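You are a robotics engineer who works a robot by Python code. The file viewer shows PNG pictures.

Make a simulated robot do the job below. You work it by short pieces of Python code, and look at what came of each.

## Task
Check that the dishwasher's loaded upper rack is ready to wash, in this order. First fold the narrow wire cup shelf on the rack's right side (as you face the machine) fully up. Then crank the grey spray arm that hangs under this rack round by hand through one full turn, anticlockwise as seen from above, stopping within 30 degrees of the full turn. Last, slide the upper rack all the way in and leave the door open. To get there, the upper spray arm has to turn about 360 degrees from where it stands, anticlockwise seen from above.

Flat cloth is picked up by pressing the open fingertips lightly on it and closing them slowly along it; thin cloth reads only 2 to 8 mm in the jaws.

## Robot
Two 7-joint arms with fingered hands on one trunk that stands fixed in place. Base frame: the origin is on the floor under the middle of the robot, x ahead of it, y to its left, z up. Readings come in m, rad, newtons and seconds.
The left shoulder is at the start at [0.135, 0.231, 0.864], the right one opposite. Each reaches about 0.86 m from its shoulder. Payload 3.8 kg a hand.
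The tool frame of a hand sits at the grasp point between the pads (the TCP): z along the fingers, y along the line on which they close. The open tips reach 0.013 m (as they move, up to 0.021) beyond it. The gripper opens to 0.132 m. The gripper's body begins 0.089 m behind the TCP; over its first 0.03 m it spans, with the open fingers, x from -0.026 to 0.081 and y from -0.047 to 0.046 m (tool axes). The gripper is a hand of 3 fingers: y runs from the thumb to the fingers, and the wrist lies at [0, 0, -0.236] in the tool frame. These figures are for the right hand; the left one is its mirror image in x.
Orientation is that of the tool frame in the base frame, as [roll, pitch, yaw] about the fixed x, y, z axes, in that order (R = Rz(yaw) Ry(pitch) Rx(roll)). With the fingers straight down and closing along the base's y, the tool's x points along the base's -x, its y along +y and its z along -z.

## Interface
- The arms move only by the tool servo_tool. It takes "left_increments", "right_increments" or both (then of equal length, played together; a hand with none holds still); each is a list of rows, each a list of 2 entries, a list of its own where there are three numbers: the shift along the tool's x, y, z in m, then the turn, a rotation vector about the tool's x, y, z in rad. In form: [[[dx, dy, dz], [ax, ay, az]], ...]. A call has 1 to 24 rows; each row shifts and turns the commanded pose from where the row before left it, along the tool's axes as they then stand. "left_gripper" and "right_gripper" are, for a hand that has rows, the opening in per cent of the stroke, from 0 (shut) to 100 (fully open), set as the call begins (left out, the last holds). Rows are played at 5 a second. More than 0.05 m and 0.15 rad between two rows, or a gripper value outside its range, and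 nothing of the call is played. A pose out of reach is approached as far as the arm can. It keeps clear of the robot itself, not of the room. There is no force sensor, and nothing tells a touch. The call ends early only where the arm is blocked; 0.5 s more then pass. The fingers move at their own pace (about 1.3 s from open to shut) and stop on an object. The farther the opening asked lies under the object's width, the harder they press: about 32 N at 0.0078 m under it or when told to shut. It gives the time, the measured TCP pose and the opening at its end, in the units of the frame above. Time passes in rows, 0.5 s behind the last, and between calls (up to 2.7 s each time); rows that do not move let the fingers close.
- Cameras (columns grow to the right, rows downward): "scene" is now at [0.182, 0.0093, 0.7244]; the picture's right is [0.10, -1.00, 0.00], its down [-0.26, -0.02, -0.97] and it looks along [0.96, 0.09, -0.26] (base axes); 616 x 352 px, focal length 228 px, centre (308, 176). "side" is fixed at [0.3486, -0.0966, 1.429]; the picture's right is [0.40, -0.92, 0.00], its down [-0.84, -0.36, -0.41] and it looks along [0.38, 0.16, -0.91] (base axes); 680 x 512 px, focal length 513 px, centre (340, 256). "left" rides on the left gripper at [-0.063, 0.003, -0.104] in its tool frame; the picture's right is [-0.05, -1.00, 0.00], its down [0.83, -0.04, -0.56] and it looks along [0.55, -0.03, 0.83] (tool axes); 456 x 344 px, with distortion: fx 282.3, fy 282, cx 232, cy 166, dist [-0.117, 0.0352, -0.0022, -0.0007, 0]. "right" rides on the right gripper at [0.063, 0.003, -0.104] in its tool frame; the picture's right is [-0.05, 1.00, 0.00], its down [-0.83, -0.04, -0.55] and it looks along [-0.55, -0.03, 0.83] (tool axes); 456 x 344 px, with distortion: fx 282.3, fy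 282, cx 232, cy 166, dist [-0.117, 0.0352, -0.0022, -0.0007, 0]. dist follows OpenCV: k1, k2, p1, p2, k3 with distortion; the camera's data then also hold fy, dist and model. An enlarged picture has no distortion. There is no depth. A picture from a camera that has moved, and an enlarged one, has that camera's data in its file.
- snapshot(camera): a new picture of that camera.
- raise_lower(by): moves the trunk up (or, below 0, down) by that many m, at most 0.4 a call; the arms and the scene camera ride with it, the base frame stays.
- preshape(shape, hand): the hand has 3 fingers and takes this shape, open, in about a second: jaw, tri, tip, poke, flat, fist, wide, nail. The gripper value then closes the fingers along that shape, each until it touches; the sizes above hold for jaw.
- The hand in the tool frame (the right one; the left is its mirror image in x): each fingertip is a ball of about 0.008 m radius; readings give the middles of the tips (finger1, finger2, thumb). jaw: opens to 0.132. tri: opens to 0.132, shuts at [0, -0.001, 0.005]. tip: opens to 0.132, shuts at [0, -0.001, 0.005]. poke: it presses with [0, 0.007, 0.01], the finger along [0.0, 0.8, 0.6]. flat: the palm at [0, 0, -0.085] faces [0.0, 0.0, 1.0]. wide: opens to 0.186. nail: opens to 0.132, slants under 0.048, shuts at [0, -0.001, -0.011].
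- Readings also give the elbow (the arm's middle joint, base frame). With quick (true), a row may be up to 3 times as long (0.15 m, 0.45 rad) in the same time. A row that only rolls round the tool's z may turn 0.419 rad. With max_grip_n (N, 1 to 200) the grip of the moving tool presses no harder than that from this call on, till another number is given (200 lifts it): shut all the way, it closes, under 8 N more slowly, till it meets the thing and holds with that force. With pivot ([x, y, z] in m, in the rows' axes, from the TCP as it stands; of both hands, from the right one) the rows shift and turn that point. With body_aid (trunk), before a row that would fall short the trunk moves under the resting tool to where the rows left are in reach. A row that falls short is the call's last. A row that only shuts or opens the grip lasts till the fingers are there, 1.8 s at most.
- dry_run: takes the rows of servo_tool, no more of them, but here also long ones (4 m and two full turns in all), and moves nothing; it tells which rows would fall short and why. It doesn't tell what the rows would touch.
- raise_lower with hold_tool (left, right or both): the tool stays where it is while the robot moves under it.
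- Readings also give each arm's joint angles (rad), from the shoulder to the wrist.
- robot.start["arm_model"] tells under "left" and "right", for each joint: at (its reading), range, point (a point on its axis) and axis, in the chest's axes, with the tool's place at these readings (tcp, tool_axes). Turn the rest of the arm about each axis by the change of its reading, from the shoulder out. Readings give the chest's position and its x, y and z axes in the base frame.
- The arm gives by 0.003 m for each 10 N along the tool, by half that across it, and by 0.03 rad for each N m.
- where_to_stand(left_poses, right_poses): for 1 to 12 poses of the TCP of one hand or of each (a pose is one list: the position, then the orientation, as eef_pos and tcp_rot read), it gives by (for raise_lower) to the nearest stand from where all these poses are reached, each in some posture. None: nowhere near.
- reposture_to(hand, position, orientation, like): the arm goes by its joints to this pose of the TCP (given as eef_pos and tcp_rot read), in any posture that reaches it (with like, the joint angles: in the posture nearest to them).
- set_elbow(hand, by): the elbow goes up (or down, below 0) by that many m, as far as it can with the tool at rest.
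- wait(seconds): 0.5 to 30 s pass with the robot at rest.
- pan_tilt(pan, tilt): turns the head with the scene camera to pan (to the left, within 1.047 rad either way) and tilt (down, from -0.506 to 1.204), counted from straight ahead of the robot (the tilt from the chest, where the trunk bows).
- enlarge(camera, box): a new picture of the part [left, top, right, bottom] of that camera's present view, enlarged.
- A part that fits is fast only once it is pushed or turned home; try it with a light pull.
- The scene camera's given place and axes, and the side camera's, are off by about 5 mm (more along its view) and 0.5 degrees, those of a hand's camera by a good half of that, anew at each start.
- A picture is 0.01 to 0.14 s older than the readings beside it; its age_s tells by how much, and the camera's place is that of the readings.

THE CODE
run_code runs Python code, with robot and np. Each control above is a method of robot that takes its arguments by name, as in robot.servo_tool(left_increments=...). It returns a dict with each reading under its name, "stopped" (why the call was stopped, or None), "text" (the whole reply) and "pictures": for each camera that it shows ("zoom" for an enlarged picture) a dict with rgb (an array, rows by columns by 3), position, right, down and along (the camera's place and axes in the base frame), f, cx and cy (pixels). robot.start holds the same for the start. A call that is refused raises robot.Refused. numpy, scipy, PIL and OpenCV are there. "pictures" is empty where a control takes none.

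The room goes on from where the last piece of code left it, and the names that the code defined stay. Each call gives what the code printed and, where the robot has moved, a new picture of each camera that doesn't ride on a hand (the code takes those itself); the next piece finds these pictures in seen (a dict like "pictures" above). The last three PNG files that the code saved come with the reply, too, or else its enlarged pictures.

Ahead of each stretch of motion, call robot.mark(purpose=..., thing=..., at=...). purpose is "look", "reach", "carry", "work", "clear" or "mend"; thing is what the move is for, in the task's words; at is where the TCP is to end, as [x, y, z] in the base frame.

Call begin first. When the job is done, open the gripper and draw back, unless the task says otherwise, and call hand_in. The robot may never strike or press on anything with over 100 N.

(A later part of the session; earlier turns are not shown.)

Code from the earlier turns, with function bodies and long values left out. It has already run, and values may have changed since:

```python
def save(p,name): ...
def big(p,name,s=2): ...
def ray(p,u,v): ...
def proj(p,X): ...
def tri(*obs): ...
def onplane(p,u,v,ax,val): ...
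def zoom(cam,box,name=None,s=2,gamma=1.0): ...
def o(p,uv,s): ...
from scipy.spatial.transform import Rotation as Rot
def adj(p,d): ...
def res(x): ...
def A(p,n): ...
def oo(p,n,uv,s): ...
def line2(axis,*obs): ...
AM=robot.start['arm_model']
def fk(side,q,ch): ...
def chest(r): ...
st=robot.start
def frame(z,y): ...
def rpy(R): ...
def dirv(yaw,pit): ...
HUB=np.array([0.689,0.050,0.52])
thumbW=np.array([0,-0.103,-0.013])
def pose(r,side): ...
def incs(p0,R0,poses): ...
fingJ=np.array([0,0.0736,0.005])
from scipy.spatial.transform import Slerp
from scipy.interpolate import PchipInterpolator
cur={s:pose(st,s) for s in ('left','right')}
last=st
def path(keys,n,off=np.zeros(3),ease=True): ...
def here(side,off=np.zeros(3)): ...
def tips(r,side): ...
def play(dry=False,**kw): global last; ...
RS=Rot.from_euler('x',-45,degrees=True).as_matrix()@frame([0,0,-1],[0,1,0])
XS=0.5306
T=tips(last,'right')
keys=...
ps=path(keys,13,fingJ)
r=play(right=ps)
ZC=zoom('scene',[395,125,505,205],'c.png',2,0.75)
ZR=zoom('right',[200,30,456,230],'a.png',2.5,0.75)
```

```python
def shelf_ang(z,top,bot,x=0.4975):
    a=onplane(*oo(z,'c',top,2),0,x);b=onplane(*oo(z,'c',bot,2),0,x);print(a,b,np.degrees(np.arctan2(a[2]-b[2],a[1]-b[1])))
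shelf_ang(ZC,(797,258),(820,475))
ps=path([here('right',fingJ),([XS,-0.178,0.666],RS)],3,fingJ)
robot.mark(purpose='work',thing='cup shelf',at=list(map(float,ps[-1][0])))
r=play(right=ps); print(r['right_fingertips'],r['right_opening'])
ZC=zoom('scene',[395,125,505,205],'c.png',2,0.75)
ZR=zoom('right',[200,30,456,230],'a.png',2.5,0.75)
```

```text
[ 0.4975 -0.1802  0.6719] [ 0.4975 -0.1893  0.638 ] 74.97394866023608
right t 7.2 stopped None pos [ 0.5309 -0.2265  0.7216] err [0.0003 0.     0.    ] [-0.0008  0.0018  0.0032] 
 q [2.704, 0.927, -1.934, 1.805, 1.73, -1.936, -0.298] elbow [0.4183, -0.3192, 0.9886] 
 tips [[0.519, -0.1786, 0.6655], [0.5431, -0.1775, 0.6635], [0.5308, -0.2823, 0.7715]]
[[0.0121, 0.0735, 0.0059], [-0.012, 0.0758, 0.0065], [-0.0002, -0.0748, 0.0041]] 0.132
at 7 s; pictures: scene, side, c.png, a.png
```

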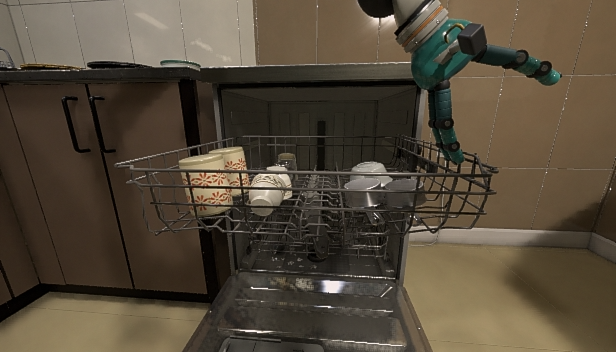

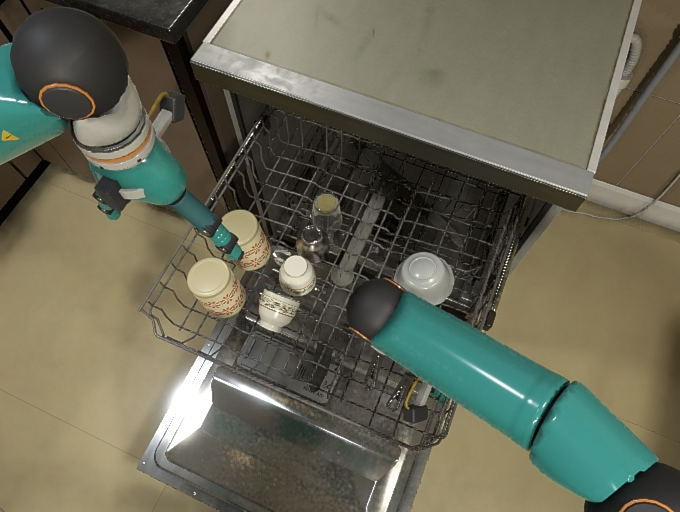

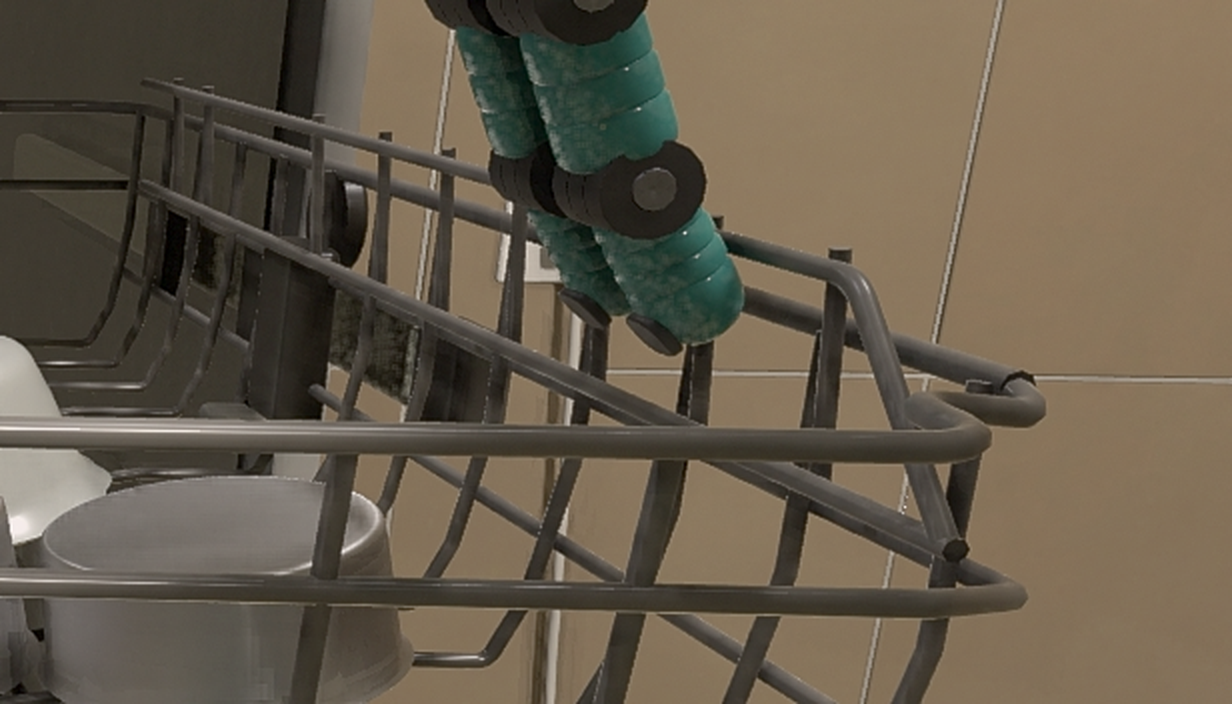

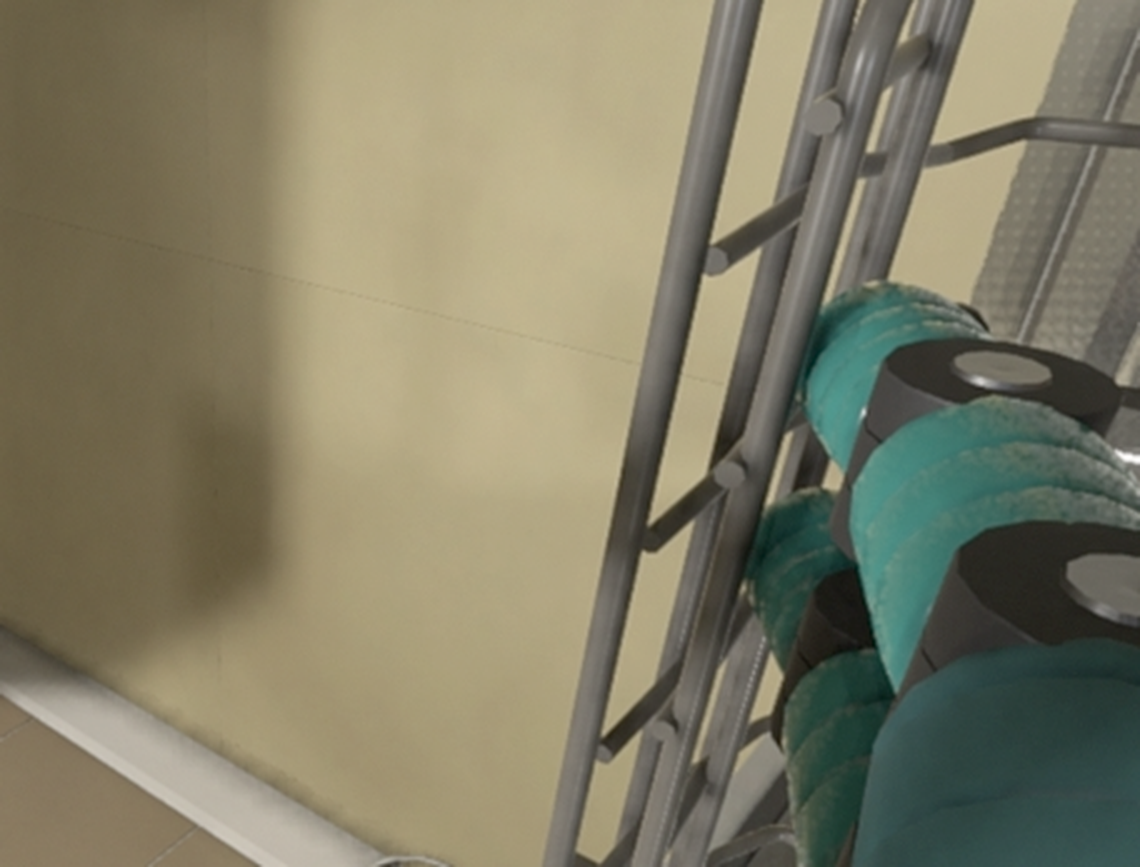

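```python
shelf_ang(ZC,(840,254),(821,475))
ps=path([here('right',fingJ),([XS,-0.183,0.667],RS)],3,fingJ)
robot.mark(purpose='work',thing='cup shelf',at=list(map(float,ps[-1][0])))
r=play(right=ps); print(r['right_fingertips'],r['right_opening'])
ZC=zoom('scene',[395,125,505,205],'c.png',2,0.75)
ZR=zoom('right',[200,30,456,230],'a.png',2.5,0.75)
```

```text
[ 0.4975 -0.1861  0.6726] [ 0.4975 -0.1894  0.638 ] 84.55185348738537
right t 8.2 stopped None pos [ 0.5317 -0.2311  0.7212] err [ 0.0011  0.0004 -0.0014] [0.0032 0.0004 0.0047] 
 q [2.704, 0.941, -1.937, 1.812, 1.721, -1.936, -0.305] elbow [0.4179, -0.3202, 0.9903] 
 tips [[0.5202, -0.1817, 0.6643], [0.5441, -0.1826, 0.6651], [0.5315, -0.2867, 0.7714]]
[[0.0118, 0.0751, 0.0051], [-0.0121, 0.074, 0.0051], [-0.0002, -0.0748, 0.0041]] 0.1315
at 8 s; pictures: scene, side, c.png, a.png
```

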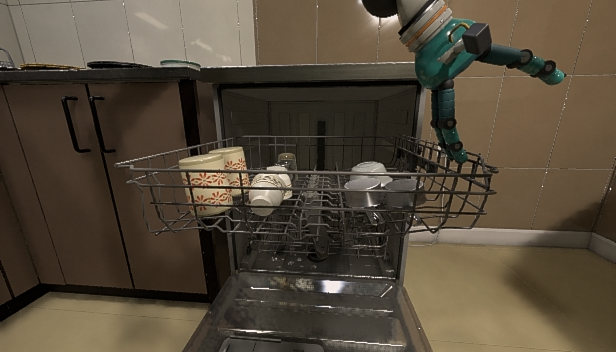

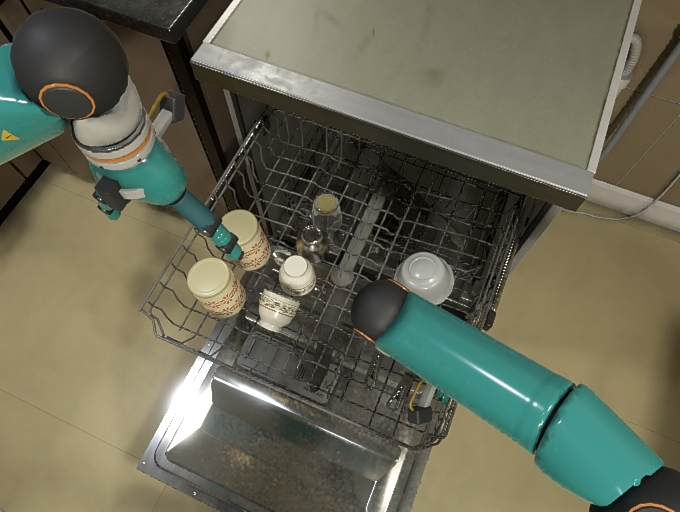

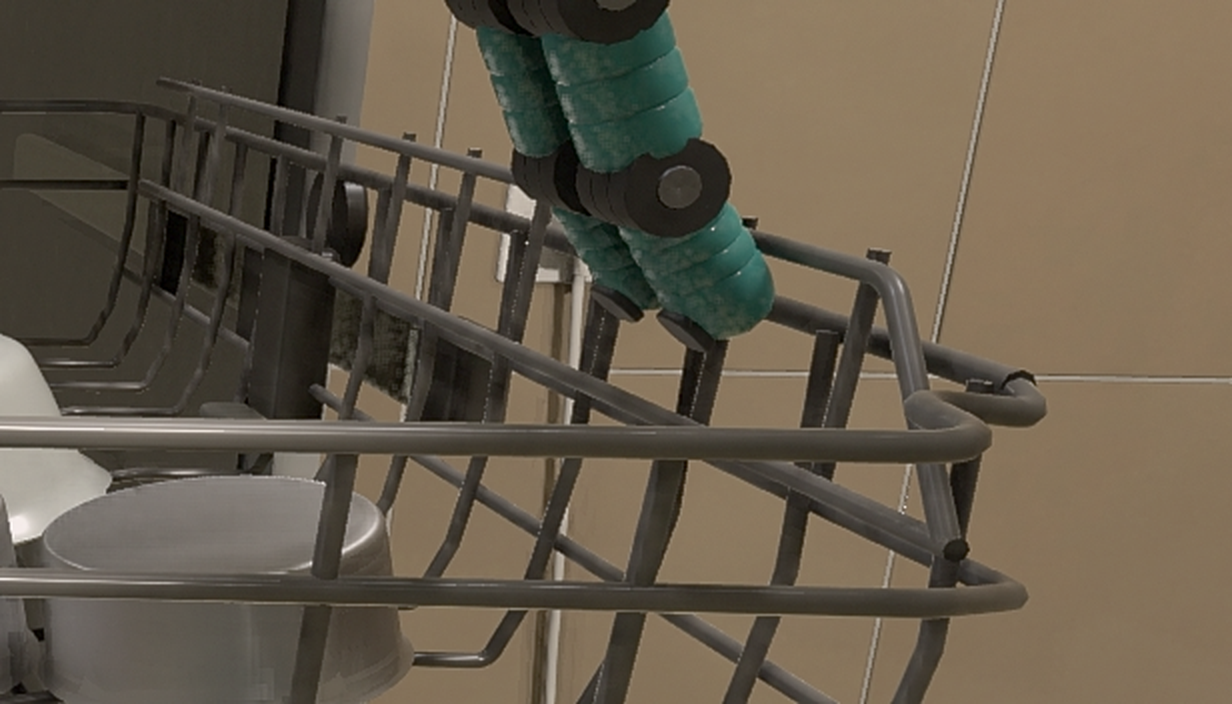

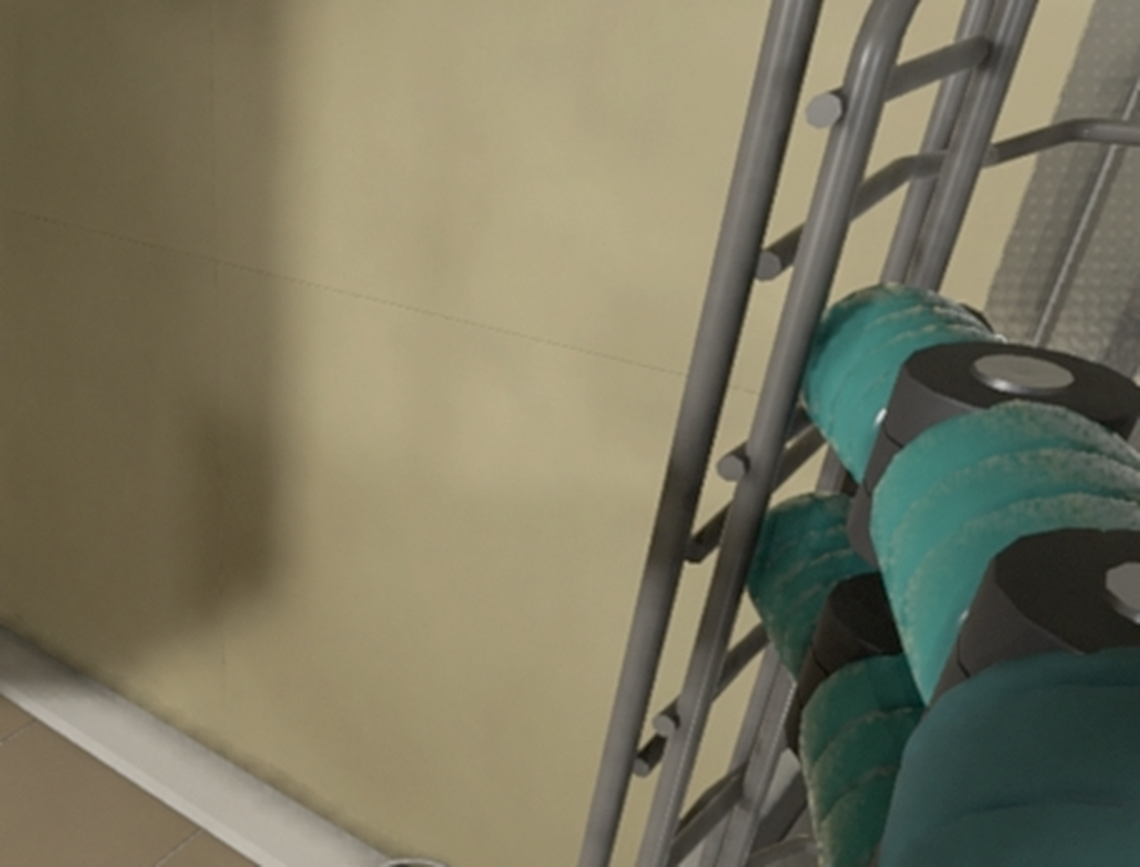

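```python
shelf_ang(ZC,(879,255),(823,475))
ps=path([here('right',fingJ),([XS,-0.1875,0.667],RS)],3,fingJ)
robot.mark(purpose='work',thing='cup shelf',at=list(map(float,ps[-1][0])))
r=play(right=ps); print(r['right_fingertips'],r['right_opening'])
ZC=zoom('scene',[395,125,505,205],'c.png',2,0.75)
ZR=zoom('right',[200,30,456,230],'a.png',2.5,0.75)
```

```text
[ 0.4975 -0.1916  0.6725] [ 0.4975 -0.1896  0.638 ] 93.31778116833485
right t 9.3 stopped None pos [ 0.5313 -0.2346  0.722 ] err [ 0.0007  0.0014 -0.0006] [-0.0038  0.0004  0.0047] 
 q [2.705, 0.955, -1.936, 1.822, 1.717, -1.934, -0.307] elbow [0.4189, -0.3255, 0.9907] 
 tips [[0.5192, -0.1831, 0.6659], [0.5434, -0.1832, 0.6655], [0.5311, -0.2906, 0.7718]]
[[0.0125, 0.076, 0.0035], [-0.0117, 0.0763, 0.0039], [-0.0002, -0.0748, 0.0041]] 0.1321
at 9 s; pictures: scene, side, c.png, a.png
```

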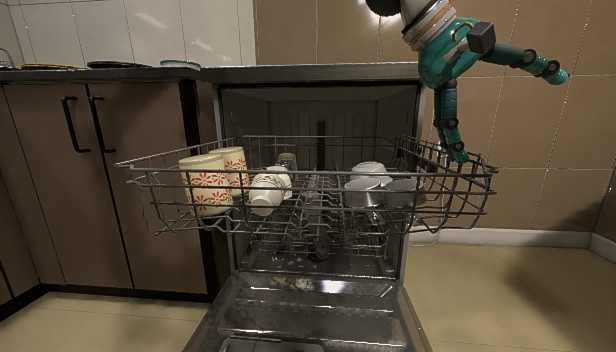

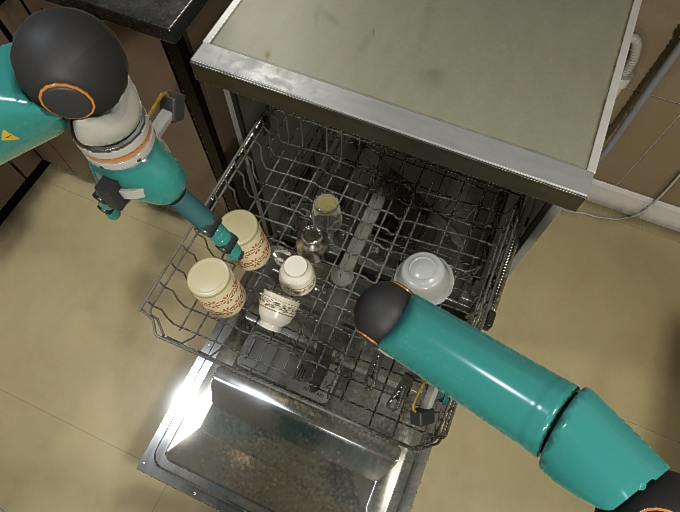

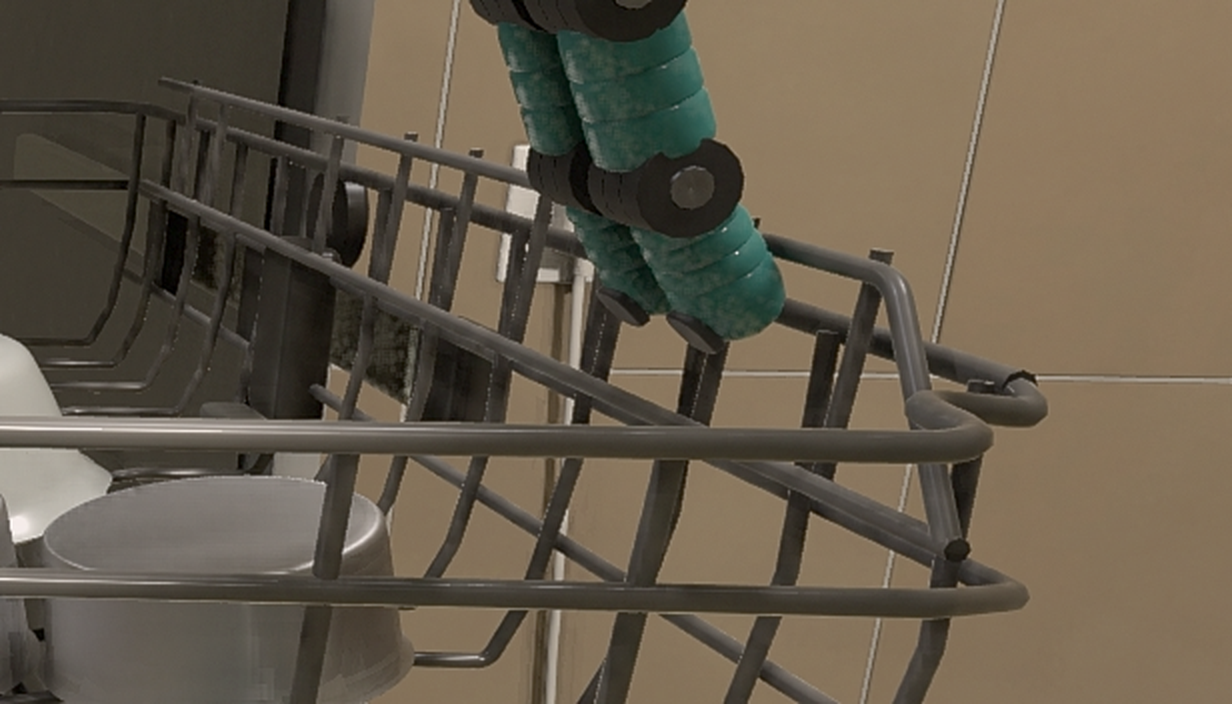

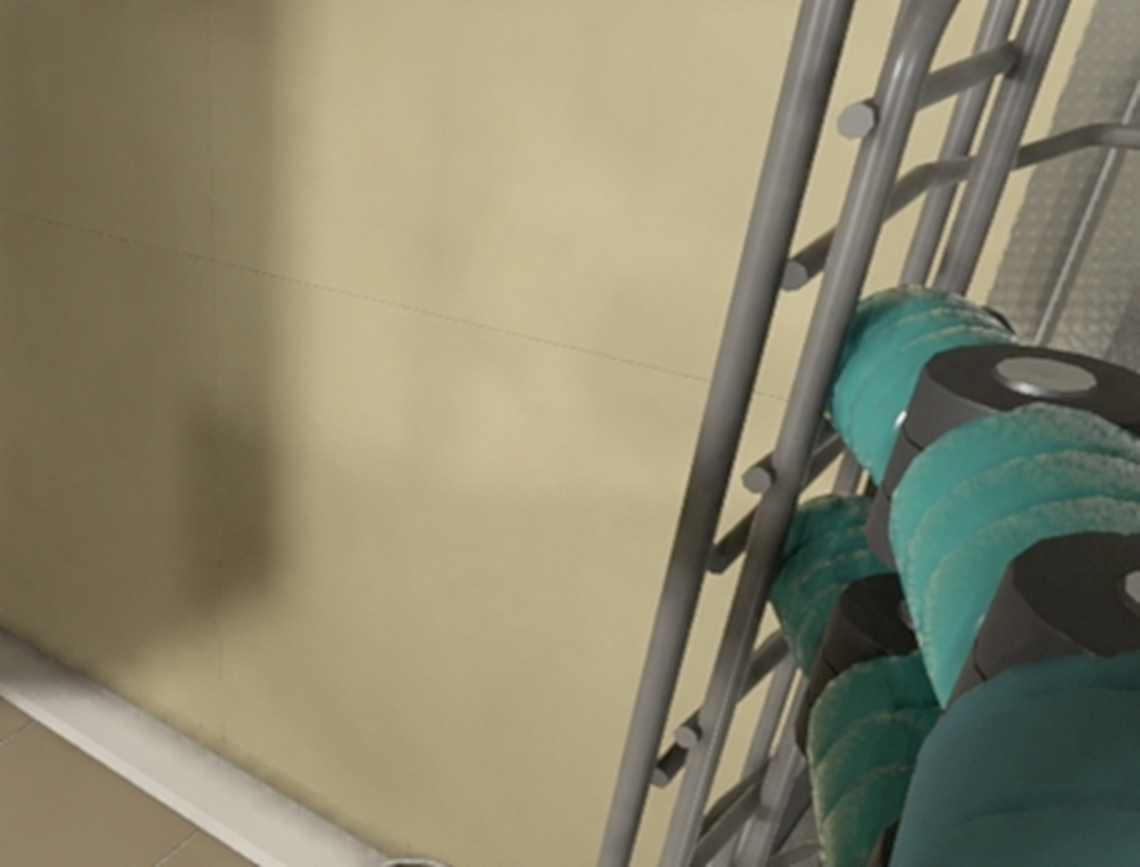

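```python
print(last['chest position'],last['chest axes'],last['trunk travel left (down, up)'])
def ik(side,p,R,q0,ch,it=60):
    q=np.array(q0,float);rg=np.array(AM[side]['range'])
    for _ in range(it):
        p1,R1,_P=fk(side,q,ch);e=np.r_[p-p1,0.3*Rot.from_matrix(R@R1.T).as_rotvec()]
        if np.linalg.norm(e)<3e-4:break
        J=np.zeros((6,7))
        for i in range(7):
            d=q.copy();d[i]+=1e-4;p2,R2,_P=fk(side,d,ch);J[:,i]=np.r_[p2-p1,0.3*Rot.from_matrix(R2@R1.T).as_rotvec()]/1e-4
        act=np.ones(7,bool)
        for _2 in range(3):
            Ja=J*act;dq=Ja.T@np.linalg.solve(Ja@Ja.T+1e-4*np.eye(6),e)
            bad=((q<=rg[:,0]+1e-6)&(dq<0))|((q>=rg[:,1]-1e-6)&(dq>0))
            if not bad.any():break
            act&=~bad
        dq*=min(1,0.2/max(np.abs(dq).max(),1e-9));q=np.clip(q+dq,rg[:,0],rg[:,1])
    return q,np.linalg.norm(e)
def sim(side,ps,q,ch,show=1):
    out=[]
    for i,(p,R) in enumerate(ps):
        q,e=ik(side,p,R,q,ch);P=fk(side,q,ch)[2];out.append((q,P))
        if show and (i%show==0 or i==len(ps)-1): print(i,p.round(3),'e %.4f'%e,q.round(2),'elb',P[3].round(3),'wr',P[5].round(3))
    return out
def chg(dz,dx,pit):
    a=np.radians(pit);return np.array([0.0896+dx,0,0.855+dz]),np.array([[np.cos(a),0,-np.sin(a)],[0,1,0],[np.sin(a),0,np.cos(a)]])
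RC=frame(dirv(-15,12),[0,0,-1])
Rmid=frame(dirv(0,-45),[0,0.7,-0.7])
for ch in (chg(-0.15,0.03,41.3),chg(-0.15,0.03,55)):
    pl,Rl=cur['left']
    keys=[(pl+[0,0,-0.15],Rl),([0.58,0.40,0.68],Rmid),([0.62,0.44,0.50],frame(dirv(0,0),[0,0,-1])),([0.62,0.36,0.385],RC),([0.63,0.12,0.385],RC)]
    out=sim('left',path(keys,24),last['left_joint angles'],ch,3)
    cr=[(HUB+0.08*np.array([np.cos(a),np.sin(a),0])-RC@thumbW,RC) for a in np.radians(np.arange(160,530,30))]
    sim('left',cr,out[-1][0],ch,1)
```

```text
[0.0906, 0.0008, 0.8512] [[0.7496, -0.0001, -0.6618], [0.0, 1.0, -0.0002], [0.6618, 0.0002, 0.7496]] [-0.15, 0.332]
0 [0.523 0.197 0.772] e 0.0000 [ 2.81  1.32 -1.33  1.68 -1.04  1.98 -0.45] elb [0.375 0.424 0.869] wr [0.515 0.199 1.008]
3 [0.548 0.303 0.744] e 0.0000 [ 2.73  1.71 -1.31  1.92 -1.26  1.77 -0.48] elb [0.293 0.509 0.822] wr [0.471 0.318 0.967]
6 [0.572 0.385 0.699] e 0.0000 [ 2.6   2.07 -1.39  2.14 -1.53  1.35 -0.39] elb [0.194 0.547 0.778] wr [0.426 0.392 0.885]
9 [0.595 0.417 0.64 ] e 0.0000 [ 2.5   2.32 -1.69  2.29 -1.91  0.7  -0.  ] elb [0.12  0.549 0.754] wr [0.396 0.436 0.767]
12 [0.615 0.436 0.556] e 0.0150 [ 2.97  2.52 -2.48  2.2  -2.86  0.29  0.8 ] elb [0.093 0.54  0.652] wr [0.381 0.464 0.618]
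15 [0.62  0.428 0.456] e 0.1186 [ 2.97  2.57 -2.57  2.03 -2.86 -0.03  0.96] elb [0.083 0.535 0.642] wr [0.373 0.508 0.573]
18 [0.62  0.336 0.385] e 0.2099 [ 2.97  2.57 -2.57  2.17 -2.86 -0.01  0.92] elb [0.083 0.535 0.642] wr [0.37  0.47  0.587]
21 [0.627 0.176 0.385] e 0.2683 [ 2.97  2.57 -2.57  2.47 -2.86  0.23  0.91] elb [0.083 0.535 0.642] wr [0.343 0.39  0.619]
23 [0.63  0.12  0.385] e 0.2960 [ 2.97  2.57 -2.57  2.51 -2.86  0.22  0.91] elb [0.083 0.535 0.642] wr [0.338 0.38  0.624]
0 [0.647 0.069 0.422] e 0.3081 [ 2.97  2.57 -2.57  2.51 -2.86  0.15  0.89] elb [0.083 0.535 0.642] wr [0.338 0.38  0.624]
1 [0.643 0.027 0.422] e 0.3343 [ 2.97  2.57 -2.57  2.51 -2.86  0.12  0.88] elb [0.083 0.535 0.642] wr [0.338 0.38  0.624]
2 [ 0.661 -0.01   0.422] e 0.3665 [ 2.97  2.57 -2.57  2.51 -2.86  0.09  0.88] elb [0.083 0.535 0.642] wr [0.338 0.38  0.624]
3 [ 0.695 -0.034  0.422] e 0.3962 [ 2.97  2.57 -2.57  2.51 -2.86  0.09  0.88] elb [0.083 0.535 0.642] wr [0.338 0.38  0.624]
4 [ 0.736 -0.038  0.422] e 0.4168 [ 2.97  2.57 -2.57  2.51 -2.86  0.1   0.88] elb [0.083 0.535 0.642] wr [0.338 0.38  0.624]
5 [ 0.773 -0.02   0.422] e 0.4241 [ 2.97  2.57 -2.57  2.51 -2.86  0.13  0.89] elb [0.083 0.535 0.642] wr [0.338 0.38  0.624]
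6 [0.797 0.014 0.422] e 0.4164 [ 2.97  2.57 -2.57  2.51 -2.86  0.16  0.89] elb [0.083 0.535 0.642] wr [0.338 0.38  0.624]
7 [0.801 0.055 0.422] e 0.3957 [ 2.97  2.57 -2.57  2.51 -2.86  0.28  0.89] elb [0.083 0.535 0.642] wr [0.338 0.38  0.624]
8 [0.783 0.093 0.422] e 0.3639 [ 2.97  2.57 -2.57  2.51 -2.86  0.27  0.9 ] elb [0.083 0.535 0.642] wr [0.338 0.38  0.624]
9 [0.749 0.116 0.422] e 0.3306 [ 2.97  2.57 -2.57  2.51 -2.86  0.27  0.9 ] elb [0.083 0.535 0.642] wr [0.338 0.38  0.624]
10 [0.708 0.12  0.422] e 0.3061 [ 2.97  2.57 -2.57  2.51 -2.86  0.29  0.89] elb [0.083 0.535 0.642] wr [0.338 0.38  0.624]
11 [0.671 0.102 0.422] e 0.2968 [ 2.97  2.57 -2.57  2.51 -2.86  0.19  0.9 ] elb [0.083 0.535 0.642] wr [0.338 0.38  0.624]
12 [0.647 0.069 0.422] e 0.3081 [ 2.97  2.57 -2.57  2.51 -2.86  0.15  0.89] elb [0.083 0.535 0.642] wr [0.338 0.38  0.624]
0 [0.523 0.197 0.772] e 0.0210 [ 2.97  1.34 -1.23  1.73 -1.09  2.01 -0.4 ] elb [0.387 0.429 0.836] wr [0.51  0.206 0.993]
3 [0.548 0.303 0.744] e 0.0000 [ 2.92  1.7  -1.2   1.89 -1.31  1.87 -0.46] elb [0.31  0.505 0.799] wr [0.471 0.318 0.967]
6 [0.572 0.385 0.699] e 0.0000 [ 2.78  2.08 -1.27  2.12 -1.54  1.43 -0.4 ] elb [0.205 0.548 0.758] wr [0.426 0.392 0.885]
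9 [0.595 0.417 0.64 ] e 0.0000 [ 2.7   2.35 -1.59  2.28 -1.88  0.76 -0.04] elb [0.122 0.55  0.735] wr [0.396 0.436 0.767]
12 [0.615 0.436 0.556] e 0.0222 [ 2.97  2.47 -2.24  2.21 -2.86  0.28  0.9 ] elb [0.098 0.546 0.673] wr [0.383 0.467 0.627]
15 [0.62  0.428 0.456] e 0.1276 [ 2.97  2.57 -2.39  2.05 -2.86 -0.1   0.99] elb [0.071 0.537 0.657] wr [0.355 0.518 0.566]
18 [0.62  0.336 0.385] e 0.1927 [ 2.97  2.57 -2.56  2.07 -2.86 -0.32  0.81] elb [0.069 0.535 0.652] wr [0.336 0.499 0.523]
21 [0.627 0.176 0.385] e 0.2544 [ 2.97  2.57 -2.57  2.36 -2.86 -0.1   0.77] elb [0.069 0.535 0.652] wr [0.326 0.419 0.553]
23 [0.63  0.12  0.385] e 0.2839 [ 2.97  2.57 -2.57  2.38 -2.86 -0.13  0.77] elb [0.069 0.535 0.652] wr [0.324 0.412 0.557]
0 [0.647 0.069 0.422] e 0.3052 [ 2.97  2.57 -2.57  2.49 -2.86 -0.06  0.77] elb [0.069 0.535 0.652] wr [0.315 0.385 0.571]
1 [0.643 0.027 0.422] e 0.3266 [ 2.97  2.57 -2.57  2.51 -2.86 -0.04  0.74] elb [0.069 0.535 0.652] wr [0.313 0.38  0.574]
2 [ 0.661 -0.01   0.422] e 0.3592 [ 2.97  2.57 -2.57  2.51 -2.86 -0.06  0.74] elb [0.069 0.535 0.652] wr [0.313 0.38  0.574]
3 [ 0.695 -0.034  0.422] e 0.3920 [ 2.97  2.57 -2.57  2.51 -2.86 -0.06  0.73] elb [0.069 0.535 0.652] wr [0.313 0.38  0.574]
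4 [ 0.736 -0.038  0.422] e 0.4172 [ 2.97  2.57 -2.57  2.51 -2.86 -0.05  0.74] elb [0.069 0.535 0.652] wr [0.313 0.38  0.574]
5 [ 0.773 -0.02   0.422] e 0.4295 [ 2.97  2.57 -2.57  2.51 -2.86 -0.02  0.74] elb [0.069 0.535 0.652] wr [0.313 0.38  0.574]
6 [0.797 0.014 0.422] e 0.4279 [ 2.97  2.57 -2.57  2.51 -2.86  0.05  0.74] elb [0.069 0.535 0.652] wr [0.313 0.38  0.574]
7 [0.801 0.055 0.422] e 0.4080 [ 2.97  2.57 -2.57  2.5  -2.86  0.05  0.75] elb [0.069 0.535 0.652] wr [0.314 0.382 0.573]
8 [0.783 0.093 0.422] e 0.3769 [ 2.97  2.57 -2.57  2.46 -2.86  0.02  0.75] elb [0.069 0.535 0.652] wr [0.318 0.392 0.568]
9 [0.749 0.116 0.422] e 0.3413 [ 2.97  2.57 -2.57  2.46 -2.86  0.02  0.75] elb [0.069 0.535 0.652] wr [0.318 0.394 0.566]
10 [0.708 0.12  0.422] e 0.3124 [ 2.97  2.57 -2.57  2.47 -2.86  0.02  0.75] elb [0.069 0.535 0.652] wr [0.317 0.391 0.568]
11 [0.671 0.102 0.422] e 0.2989 [ 2.97  2.57 -2.57  2.51 -2.86  0.05  0.74] elb [0.069 0.535 0.652] wr [0.313 0.38  0.574]
12 [0.647 0.069 0.422] e 0.3040 [ 2.97  2.57 -2.57  2.51 -2.86  0.05  0.74] elb [0.069 0.535 0.652] wr [0.313 0.38  0.574]
at 9 s; pictures: none, as the robot has not moved
```

```python
rng=np.random.default_rng(0)
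def ik_all(side,p,R,ch,n=40):
    rg=np.array(AM[side]['range']);S=[]
    for _ in range(n):
        q,e=ik(side,p,R,rng.uniform(rg[:,0],rg[:,1]),ch,40)
        if e<1e-3:S.append(q)
    return S
def armclear(P,zb=0.517):
    # centre-line distance of upper arm and forearm to the box holding rack and blade sweep
    pts_=np.r_[np.linspace(P[1],P[3],12),np.linspace(P[3],P[5],12)]
    lo=np.array([0.44,-0.205,0.543]);hi=np.array([0.95,0.305,0.66])
    d1=np.linalg.norm(np.maximum(0,np.maximum(lo-pts_,pts_-hi)),axis=1).min()
    rr=np.maximum(0,np.linalg.norm(pts_[:,:2]-HUB[:2],axis=1)-0.22);dz=np.maximum(0,np.abs(pts_[:,2]-0.523)-0.006)
    return round(d1,3),round(np.hypot(rr,dz).min(),3)
ch=chg(-0.15,0.03,45)
for a in (180,0):
    p=HUB+0.08*dirv(a,0)-RC@thumbW
    S=ik_all('left',p,RC,ch,50);print('angle',a)
    for q in sorted(S,key=lambda q:q[2]):
        P=fk('left',q,ch)[2];print(q.round(2),'elb',P[3].round(3),'wr',P[5].round(3),armclear(P))
```

```text
elb [0.386 0.371 0.498] wr [0.419 0.101 0.373] (np.float64(0.085), np.float64(0.14))
[ 1.48  0.82 -1.45  1.81 -1.1  -1.34 -1.16] elb [0.38  0.372 0.492] wr [0.419 0.101 0.373] (np.float64(0.092), np.float64(0.142))
[ 1.33  0.79 -1.26  1.81  1.97  1.21  1.92] elb [0.35  0.377 0.466] wr [0.419 0.101 0.373] (np.float64(0.124), np.float64(0.151))
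[ 1.1   0.67 -0.94  1.8   1.83  0.95  1.82] elb [0.289 0.367 0.42 ] wr [0.419 0.101 0.373] (np.float64(0.167), np.float64(0.154))
[ 0.77  0.19 -0.35  1.78  1.39  0.32  1.78] elb [0.166 0.261 0.362] wr [0.419 0.101 0.373] (np.float64(0.172), np.float64(0.154))
[ 0.75  0.16 -0.32  1.78 -1.81 -0.28 -1.33] elb [0.16  0.251 0.361] wr [0.419 0.101 0.373] (np.float64(0.172), np.float64(0.154))
[ 0.74  0.12 -0.29  1.78  1.26  0.24  1.86] elb [0.155 0.241 0.361] wr [0.419 0.101 0.373] (np.float64(0.172), np.float64(0.155))
[ 0.73  0.07 -0.24  1.78 -2.02 -0.18 -1.18] elb [0.148 0.228 0.361] wr [0.419 0.101 0.373] (np.float64(0.172), np.float64(0.154))
[ 0.71 -0.04 -0.15  1.78 -2.76 -0.1  -0.53] elb [0.135 0.197 0.364] wr [0.419 0.101 0.373] (np.float64(0.172), np.float64(0.154))
[ 0.71 -0.05 -0.14  1.78 -2.85 -0.09 -0.45] elb [0.135 0.194 0.365] wr [0.419 0.101 0.373] (np.float64(0.172), np.float64(0.154))
[ 0.71 -0.05 -0.14  1.78 -2.86 -0.09 -0.44] elb [0.135 0.194 0.365] wr [0.419 0.101 0.373] (np.float64(0.172), np.float64(0.154))
[ 0.71 -0.06 -0.13  1.78  0.17  0.09  2.81] elb [0.134 0.192 0.365] wr [0.419 0.101 0.373] (np.float64(0.172), np.float64(0.154))
[ 0.7  -0.08 -0.12  1.78 -0.04  0.09  3.  ] elb [0.132 0.187 0.366] wr [0.419 0.101 0.373] (np.float64(0.172), np.float64(0.154))
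[ 0.7  -0.08 -0.12  1.78 -0.04  0.09  3.  ] elb [0.132 0.187 0.366] wr [0.419 0.101 0.373] (np.float64(0.172), np.float64(0.154))
[ 0.7  -0.1  -0.1   1.78  2.86 -0.09  0.09] elb [0.131 0.182 0.367] wr [0.419 0.101 0.373] (np.float64(0.172), np.float64(0.154))
[ 0.7  -0.1  -0.1   1.78 -0.35  0.1  -2.99] elb [0.13  0.18  0.367] wr [0.419 0.101 0.373] (np.float64(0.172), np.float64(0.154))
[ 0.7  -0.13 -0.07  1.78 -0.64  0.11 -2.72] elb [0.128 0.172 0.369] wr [0.419 0.101 0.373] (np.float64(0.172), np.float64(0.154))
[ 0.7  -0.15 -0.05  1.78 -0.81  0.13 -2.56] elb [0.127 0.165 0.371] wr [0.419 0.101 0.373] (np.float64(0.172), np.float64(0.154))
[ 0.7  -0.16 -0.04  1.78  2.28 -0.13  0.62] elb [0.126 0.163 0.371] wr [0.419 0.101 0.373] (np.float64(0.172), np.float64(0.154))
[ 0.69 -0.22  0.    1.78 -1.12  0.18 -2.31] elb [0.123 0.147 0.376] wr [0.419 0.101 0.373] (np.float64(0.172), np.float64(0.154))
[ 0.7  -0.32  0.1   1.78  1.8  -0.29  0.99] elb [0.12  0.12  0.386] wr [0.419 0.101 0.373] (np.float64(0.172), np.float64(0.154))
[ 0.71 -0.39  0.17  1.78 -1.44  0.36 -2.11] elb [0.12  0.101 0.394] wr [0.419 0.101 0.373] (np.float64(0.172), np.float64(0.154))
[ 0.71 -0.4   0.18  1.78  1.69 -0.37  1.03] elb [0.121 0.098 0.396] wr [0.419 0.101 0.373] (np.float64(0.172), np.float64(0.154))
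[ 0.71 -0.4   0.18  1.78  1.68 -0.37  1.03] elb [0.121 0.097 0.396] wr [0.419 0.101 0.373] (np.float64(0.172), np.float64(0.154))
angle 0
[ 2.16  0.52 -2.35  1.22 -0.46 -1.41 -0.41] elb [0.481 0.234 0.622] wr [0.579 0.101 0.373] (np.float64(0.0), np.float64(0.003))
[ 2.03  0.62 -2.08  1.22  2.48  1.32  2.58] elb [0.472 0.268 0.596] wr [0.579 0.101 0.373] (np.float64(0.0), np.float64(0.018))
[ 2.03  0.62 -2.07  1.23 -0.66 -1.32 -0.56] elb [0.472 0.27  0.595] wr [0.579 0.101 0.373] (np.float64(0.0), np.float64(0.019))
[ 1.91  0.67 -1.83  1.23 -0.82 -1.22 -0.67] elb [0.458 0.292 0.569] wr [0.579 0.101 0.373] (np.float64(0.0), np.float64(0.04))
[ 1.77  0.69 -1.57  1.23 -0.97 -1.1  -0.78] elb [0.44  0.307 0.539] wr [0.579 0.101 0.373] (np.float64(0.005), np.float64(0.06))
[ 1.56  0.65 -1.19  1.23 -1.19 -0.9  -0.9 ] elb [0.406 0.314 0.492] wr [0.579 0.101 0.373] (np.float64(0.062), np.float64(0.091))
[ 1.55  0.64 -1.17  1.23 -1.2  -0.9  -0.91] elb [0.404 0.314 0.49 ] wr [0.579 0.101 0.373] (np.float64(0.065), np.float64(0.092))
[ 1.47  0.6  -1.    1.22 -1.31 -0.8  -0.95] elb [0.387 0.309 0.469] wr [0.579 0.101 0.373] (np.float64(0.09), np.float64(0.104))
[ 1.47  0.59 -0.99  1.22  1.83  0.79  2.19] elb [0.387 0.309 0.469] wr [0.579 0.101 0.373] (np.float64(0.09), np.float64(0.104))
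[ 1.46  0.59 -0.98  1.22  1.82  0.79  2.19] elb [0.385 0.309 0.467] wr [0.579 0.101 0.373] (np.float64(0.092), np.float64(0.105))
[ 1.45  0.59 -0.97  1.22  1.81  0.78  2.19] elb [0.384 0.308 0.466] wr [0.579 0.101 0.373] (np.float64(0.094), np.float64(0.105))
[ 1.45  0.58 -0.95  1.22  1.8   0.77  2.18] elb [0.382 0.307 0.464] wr [0.579 0.101 0.373] (np.float64(0.096), np.float64(0.106))
[ 1.44  0.57 -0.93  1.22 -1.36 -0.75 -0.96] elb [0.38  0.306 0.461] wr [0.579 0.101 0.373] (np.float64(0.099), np.float64(0.108))
[ 1.41  0.56 -0.88  1.22 -1.39 -0.73 -0.97] elb [0.375 0.304 0.456] wr [0.579 0.101 0.373] (np.float64(0.105), np.float64(0.11))
[ 1.39  0.53 -0.82  1.22 -1.44 -0.68 -0.98] elb [0.368 0.299 0.448] wr [0.579 0.101 0.373] (np.float64(0.114), np.float64(0.114))
[ 1.31  0.44 -0.63  1.22 -1.6  -0.56 -0.99] elb [0.348 0.283 0.429] wr [0.579 0.101 0.373] (np.float64(0.133), np.float64(0.123))
[ 1.26  0.35 -0.46  1.21 -1.77 -0.45 -0.97] elb [0.331 0.264 0.415] wr [0.579 0.101 0.373] (np.float64(0.145), np.float64(0.129))
[ 1.24  0.31 -0.4   1.21 -1.86 -0.4  -0.94] elb [0.325 0.255 0.41 ] wr [0.579 0.101 0.373] (np.float64(0.148), np.float64(0.131))
[ 1.24  0.29 -0.36  1.21 -1.91 -0.38 -0.92] elb [0.322 0.25  0.408] wr [0.579 0.101 0.373] (np.float64(0.15), np.float64(0.132))
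[ 1.2   0.09 -0.05  1.21 -2.74 -0.21 -0.38] elb [0.297 0.199 0.398] wr [0.579 0.101 0.373] (np.float64(0.157), np.float64(0.136))
[ 1.2   0.07 -0.02  1.21 -2.86 -0.2  -0.28] elb [0.296 0.194 0.398] wr [0.579 0.101 0.373] (np.float64(0.158), np.float64(0.136))
[ 1.2   0.06 -0.01  1.21  0.24  0.2   2.89] elb [0.295 0.192 0.398] wr [0.579 0.101 0.373] (np.float64(0.158), np.float64(0.136))
[1.2  0.04 0.02 1.21 0.1  0.2  3.  ] elb [0.293 0.187 0.398] wr [0.579 0.101 0.373] (np.float64(0.158), np.float64(0.136))
[ 1.2  -0.01  0.1   1.21 -0.25  0.2  -3.  ] elb [0.29  0.173 0.399] wr [0.579 0.101 0.373] (np.float64(0.157), np.float64(0.135))
[ 1.2  -0.01  0.1   1.21 -0.25  0.2  -3.  ] elb [0.29  0.173 0.399] wr [0.579 0.101 0.373] (np.float64(0.157), np.float64(0.135))
[ 1.21 -0.08  0.22  1.21  2.46 -0.23  0.47] elb [0.286 0.154 0.402] wr [0.579 0.101 0.373] (np.float64(0.156), np.float64(0.134))
[ 1.23 -0.15  0.33  1.21  2.18 -0.29  0.66] elb [0.284 0.136 0.407] wr [0.579 0.101 0.373] (np.float64(0.153), np.float64(0.132))
[ 1.28 -0.24  0.52  1.21 -1.26  0.39 -2.33] elb [0.283 0.108 0.418] wr [0.579 0.101 0.373] (np.float64(0.147), np.float64(0.127))
[ 1.28 -0.26  0.54  1.21  1.85 -0.41  0.82] elb [0.283 0.105 0.42 ] wr [0.579 0.101 0.373] (np.float64(0.146), np.float64(0.126))
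[ 1.28 -0.26  0.54  1.21  1.84 -0.41  0.83] elb [0.283 0.104 0.421] wr [0.579 0.101 0.373] (np.float64(0.146), np.float64(0.126))
[ 1.32 -0.3   0.64  1.22  1.75 -0.46  0.85] elb [0.285 0.093 0.427] wr [0.579 0.101 0.373] (np.float64(0.142), np.float64(0.123))
[ 1.32 -0.3   0.64  1.22 -1.4   0.46 -2.29] elb [0.285 0.092 0.427] wr [0.579 0.101 0.373] (np.float64(0.142), np.float64(0.123))
[ 1.32 -0.3   0.65  1.22  1.73 -0.47  0.86] elb [0.285 0.091 0.428] wr [0.579 0.101 0.373] (np.float64(0.142), np.float64(0.122))
[ 1.43 -0.4   0.92  1.22  1.53 -0.61  0.87] elb [0.292 0.062 0.451] wr [0.579 0.101 0.373] (np.float64(0.128), np.float64(0.111))
[ 2.2  -0.32  2.46  1.22 -2.39  1.27 -2.63] elb [0.394 0.027 0.596] wr [0.579 0.101 0.373] (np.float64(0.008), np.float64(0.008))
[ 2.22 -0.3   2.51  1.22  0.73 -1.29  0.49] elb [0.398 0.03  0.6  ] wr [0.579 0.101 0.373] (np.float64(0.005), np.float64(0.005))
[ 2.24 -0.28  2.56  1.22  0.7  -1.3   0.47] elb [0.403 0.033 0.605] wr [0.579 0.101 0.373] (np.float64(0.001), np.float64(0.002))
[ 2.24 -0.27  2.57  1.22  0.69 -1.31  0.47] elb [0.404 0.034 0.606] wr [0.578 0.101 0.373] (np.float64(0.0), np.float64(0.002))
at 9 s; pictures: none, as the robot has not moved
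```

```python
chn=chest(last)
RP=frame(dirv(10,-55),[1,0,0])
keys=[here('right',fingJ),([XS,-0.160,0.682],RS)]
k2=[(keys[0][0]-RS@fingJ,RS),(keys[1][0]-RS@fingJ,RS),([0.51,-0.20,0.80],RS),([0.42,-0.16,0.88],RP)]
psR=path(k2,20)
print(play(dry=True,right=psR))
o_=sim('right',psR,last['right_joint angles'],chn,3)
RC=frame(dirv(-15,12),[0,0,-1])
RC0=frame(dirv(0,5),[0,0,-1])
ql=np.array(last['left_joint angles'])
for tgt in ([0.60,0.44,0.535],[0.56,0.46,0.535]):
  for like in ([1.1,0.9,-0.6,1.8,-1.3,-0.5,-1.3],):
    q1,e=ik('left',np.array(tgt),RC0,like,chn);print(tgt,q1,e)
    for t in np.linspace(0,1,11):
        p,R,P=fk('left',ql+(q1-ql)*t,chn);print(round(t,1),p.round(3),R[:,2].round(2),'elb',P[3].round(3),'wr',P[5].round(3),armclear(P)[0])
```

```text
every row is in reach
right fingertips at the last pose, as now bent (base frame): [[0.485, -0.153, 0.92], [0.485, -0.176, 0.917], [0.36, -0.154, 0.834]]
0 [ 0.531 -0.225  0.726] e 0.0002 [ 2.71  0.93 -1.93  1.8   1.73 -1.95 -0.31] elb [ 0.419 -0.318  0.992] wr [ 0.53  -0.058  0.893]
3 [ 0.512 -0.201  0.797] e 0.0000 [ 2.89  0.89 -1.94  1.78  1.89 -2.01 -0.34] elb [ 0.397 -0.299  1.04 ] wr [ 0.512 -0.034  0.964]
6 [ 0.488 -0.191  0.828] e 0.0003 [ 2.97  1.03 -1.85  1.83  2.01 -1.96 -0.02] elb [ 0.372 -0.339  1.055] wr [ 0.491 -0.066  1.029]
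9 [ 0.467 -0.181  0.851] e 0.0003 [ 2.97  1.19 -1.67  1.93  2.06 -1.9   0.36] elb [ 0.351 -0.386  1.047] wr [ 0.454 -0.107  1.075]
12 [ 0.447 -0.173  0.868] e 0.0000 [ 2.97  1.34 -1.51  2.08  2.06 -1.79  0.76] elb [ 0.326 -0.428  1.035] wr [ 0.401 -0.145  1.098]
15 [ 0.431 -0.166  0.877] e 0.0000 [ 2.97  1.48 -1.38  2.27  1.99 -1.68  1.18] elb [ 0.3   -0.46   1.021] wr [ 0.341 -0.173  1.095]
18 [ 0.421 -0.16   0.88 ] e 0.0000 [ 2.97  1.55 -1.29  2.45  1.89 -1.61  1.57] elb [ 0.284 -0.476  1.013] wr [ 0.291 -0.183  1.076]
19 [ 0.42 -0.16  0.88] e 0.0001 [ 2.97  1.55 -1.28  2.46  1.88 -1.6   1.61] elb [ 0.283 -0.476  1.013] wr [ 0.287 -0.184  1.074]
[0.6, 0.44, 0.535] [ 0.4362  1.1813 -0.354   1.7127 -1.4924 -0.7633 -0.5855] 0.00023303694732746498
0.0 [0.52  0.184 0.923] [-0.  0. -1.] elb [0.365 0.398 1.019] wr [0.52  0.184 1.159] 0.339
0.1 [0.566 0.137 0.856] [ 0.01 -0.23 -0.97] elb [0.388 0.404 0.971] wr [0.563 0.191 1.086] 0.307
0.2 [0.604 0.1   0.797] [ 0.05 -0.44 -0.9 ] elb [0.399 0.414 0.919] wr [0.593 0.204 1.009] 0.272
0.3 [0.638 0.077 0.745] [ 0.13 -0.62 -0.78] elb [0.399 0.426 0.867] wr [0.609 0.223 0.929] 0.233
0.4 [0.669 0.073 0.699] [ 0.25 -0.73 -0.63] elb [0.386 0.44  0.816] wr [0.611 0.246 0.849] 0.177
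0.5 [0.694 0.09  0.658] [ 0.4  -0.77 -0.49] elb [0.362 0.456 0.77 ] wr [0.599 0.273 0.773] 0.112
0.6 [0.711 0.13  0.62 ] [ 0.58 -0.73 -0.35] elb [0.328 0.473 0.731] wr [0.573 0.304 0.702] 0.042
0.7 [0.713 0.191 0.585] [ 0.75 -0.62 -0.23] elb [0.286 0.489 0.702] wr [0.535 0.336 0.638] 0.031
0.8 [0.697 0.268 0.556] [ 0.89 -0.43 -0.12] elb [0.237 0.504 0.683] wr [0.486 0.371 0.585] 0.066
0.9 [0.659 0.354 0.538] [ 0.98 -0.22 -0.02] elb [0.185 0.517 0.676] wr [0.429 0.406 0.543] 0.101
1.0 [0.6   0.44  0.535] [1.   0.   0.09] elb [0.132 0.528 0.681] wr [0.364 0.44  0.514] 0.157
[0.56, 0.46, 0.535] [ 0.2942  1.239  -0.3238  1.7562 -1.5412 -0.8448 -0.4988] 7.323618393199873e-05
0.0 [0.52  0.184 0.923] [-0.  0. -1.] elb [0.365 0.398 1.019] wr [0.52  0.184 1.159] 0.339
0.1 [0.568 0.139 0.851] [ 0.01 -0.23 -0.97] elb [0.388 0.406 0.968] wr [0.565 0.194 1.081] 0.306
0.2 [0.607 0.105 0.787] [ 0.05 -0.44 -0.89] elb [0.398 0.418 0.913] wr [0.595 0.21  0.998] 0.27
0.3 [0.641 0.086 0.73 ] [ 0.14 -0.61 -0.78] elb [0.394 0.433 0.859] wr [0.608 0.232 0.914] 0.226
0.4 [0.669 0.087 0.68 ] [ 0.27 -0.72 -0.64] elb [0.377 0.449 0.808] wr [0.606 0.258 0.831] 0.164
0.5 [0.691 0.111 0.635] [ 0.43 -0.75 -0.5 ] elb [0.349 0.467 0.763] wr [0.588 0.288 0.752] 0.092
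0.6 [0.701 0.156 0.595] [ 0.61 -0.7  -0.37] elb [0.31  0.485 0.728] wr [0.556 0.322 0.681] 0.027
0.7 [0.696 0.221 0.561] [ 0.78 -0.57 -0.25] elb [0.264 0.502 0.703] wr [0.512 0.357 0.62 ] 0.052
0.8 [0.671 0.299 0.537] [ 0.91 -0.39 -0.14] elb [0.213 0.518 0.691] wr [0.456 0.392 0.571] 0.087
0.9 [0.625 0.381 0.527] [ 0.98 -0.19 -0.03] elb [0.16  0.531 0.692] wr [0.393 0.427 0.535] 0.131
1.0 [0.56  0.46  0.535] [ 1.   -0.    0.09] elb [0.109 0.54  0.705] wr [0.325 0.46  0.514] 0.195
at 9 s; pictures: scene, side
```

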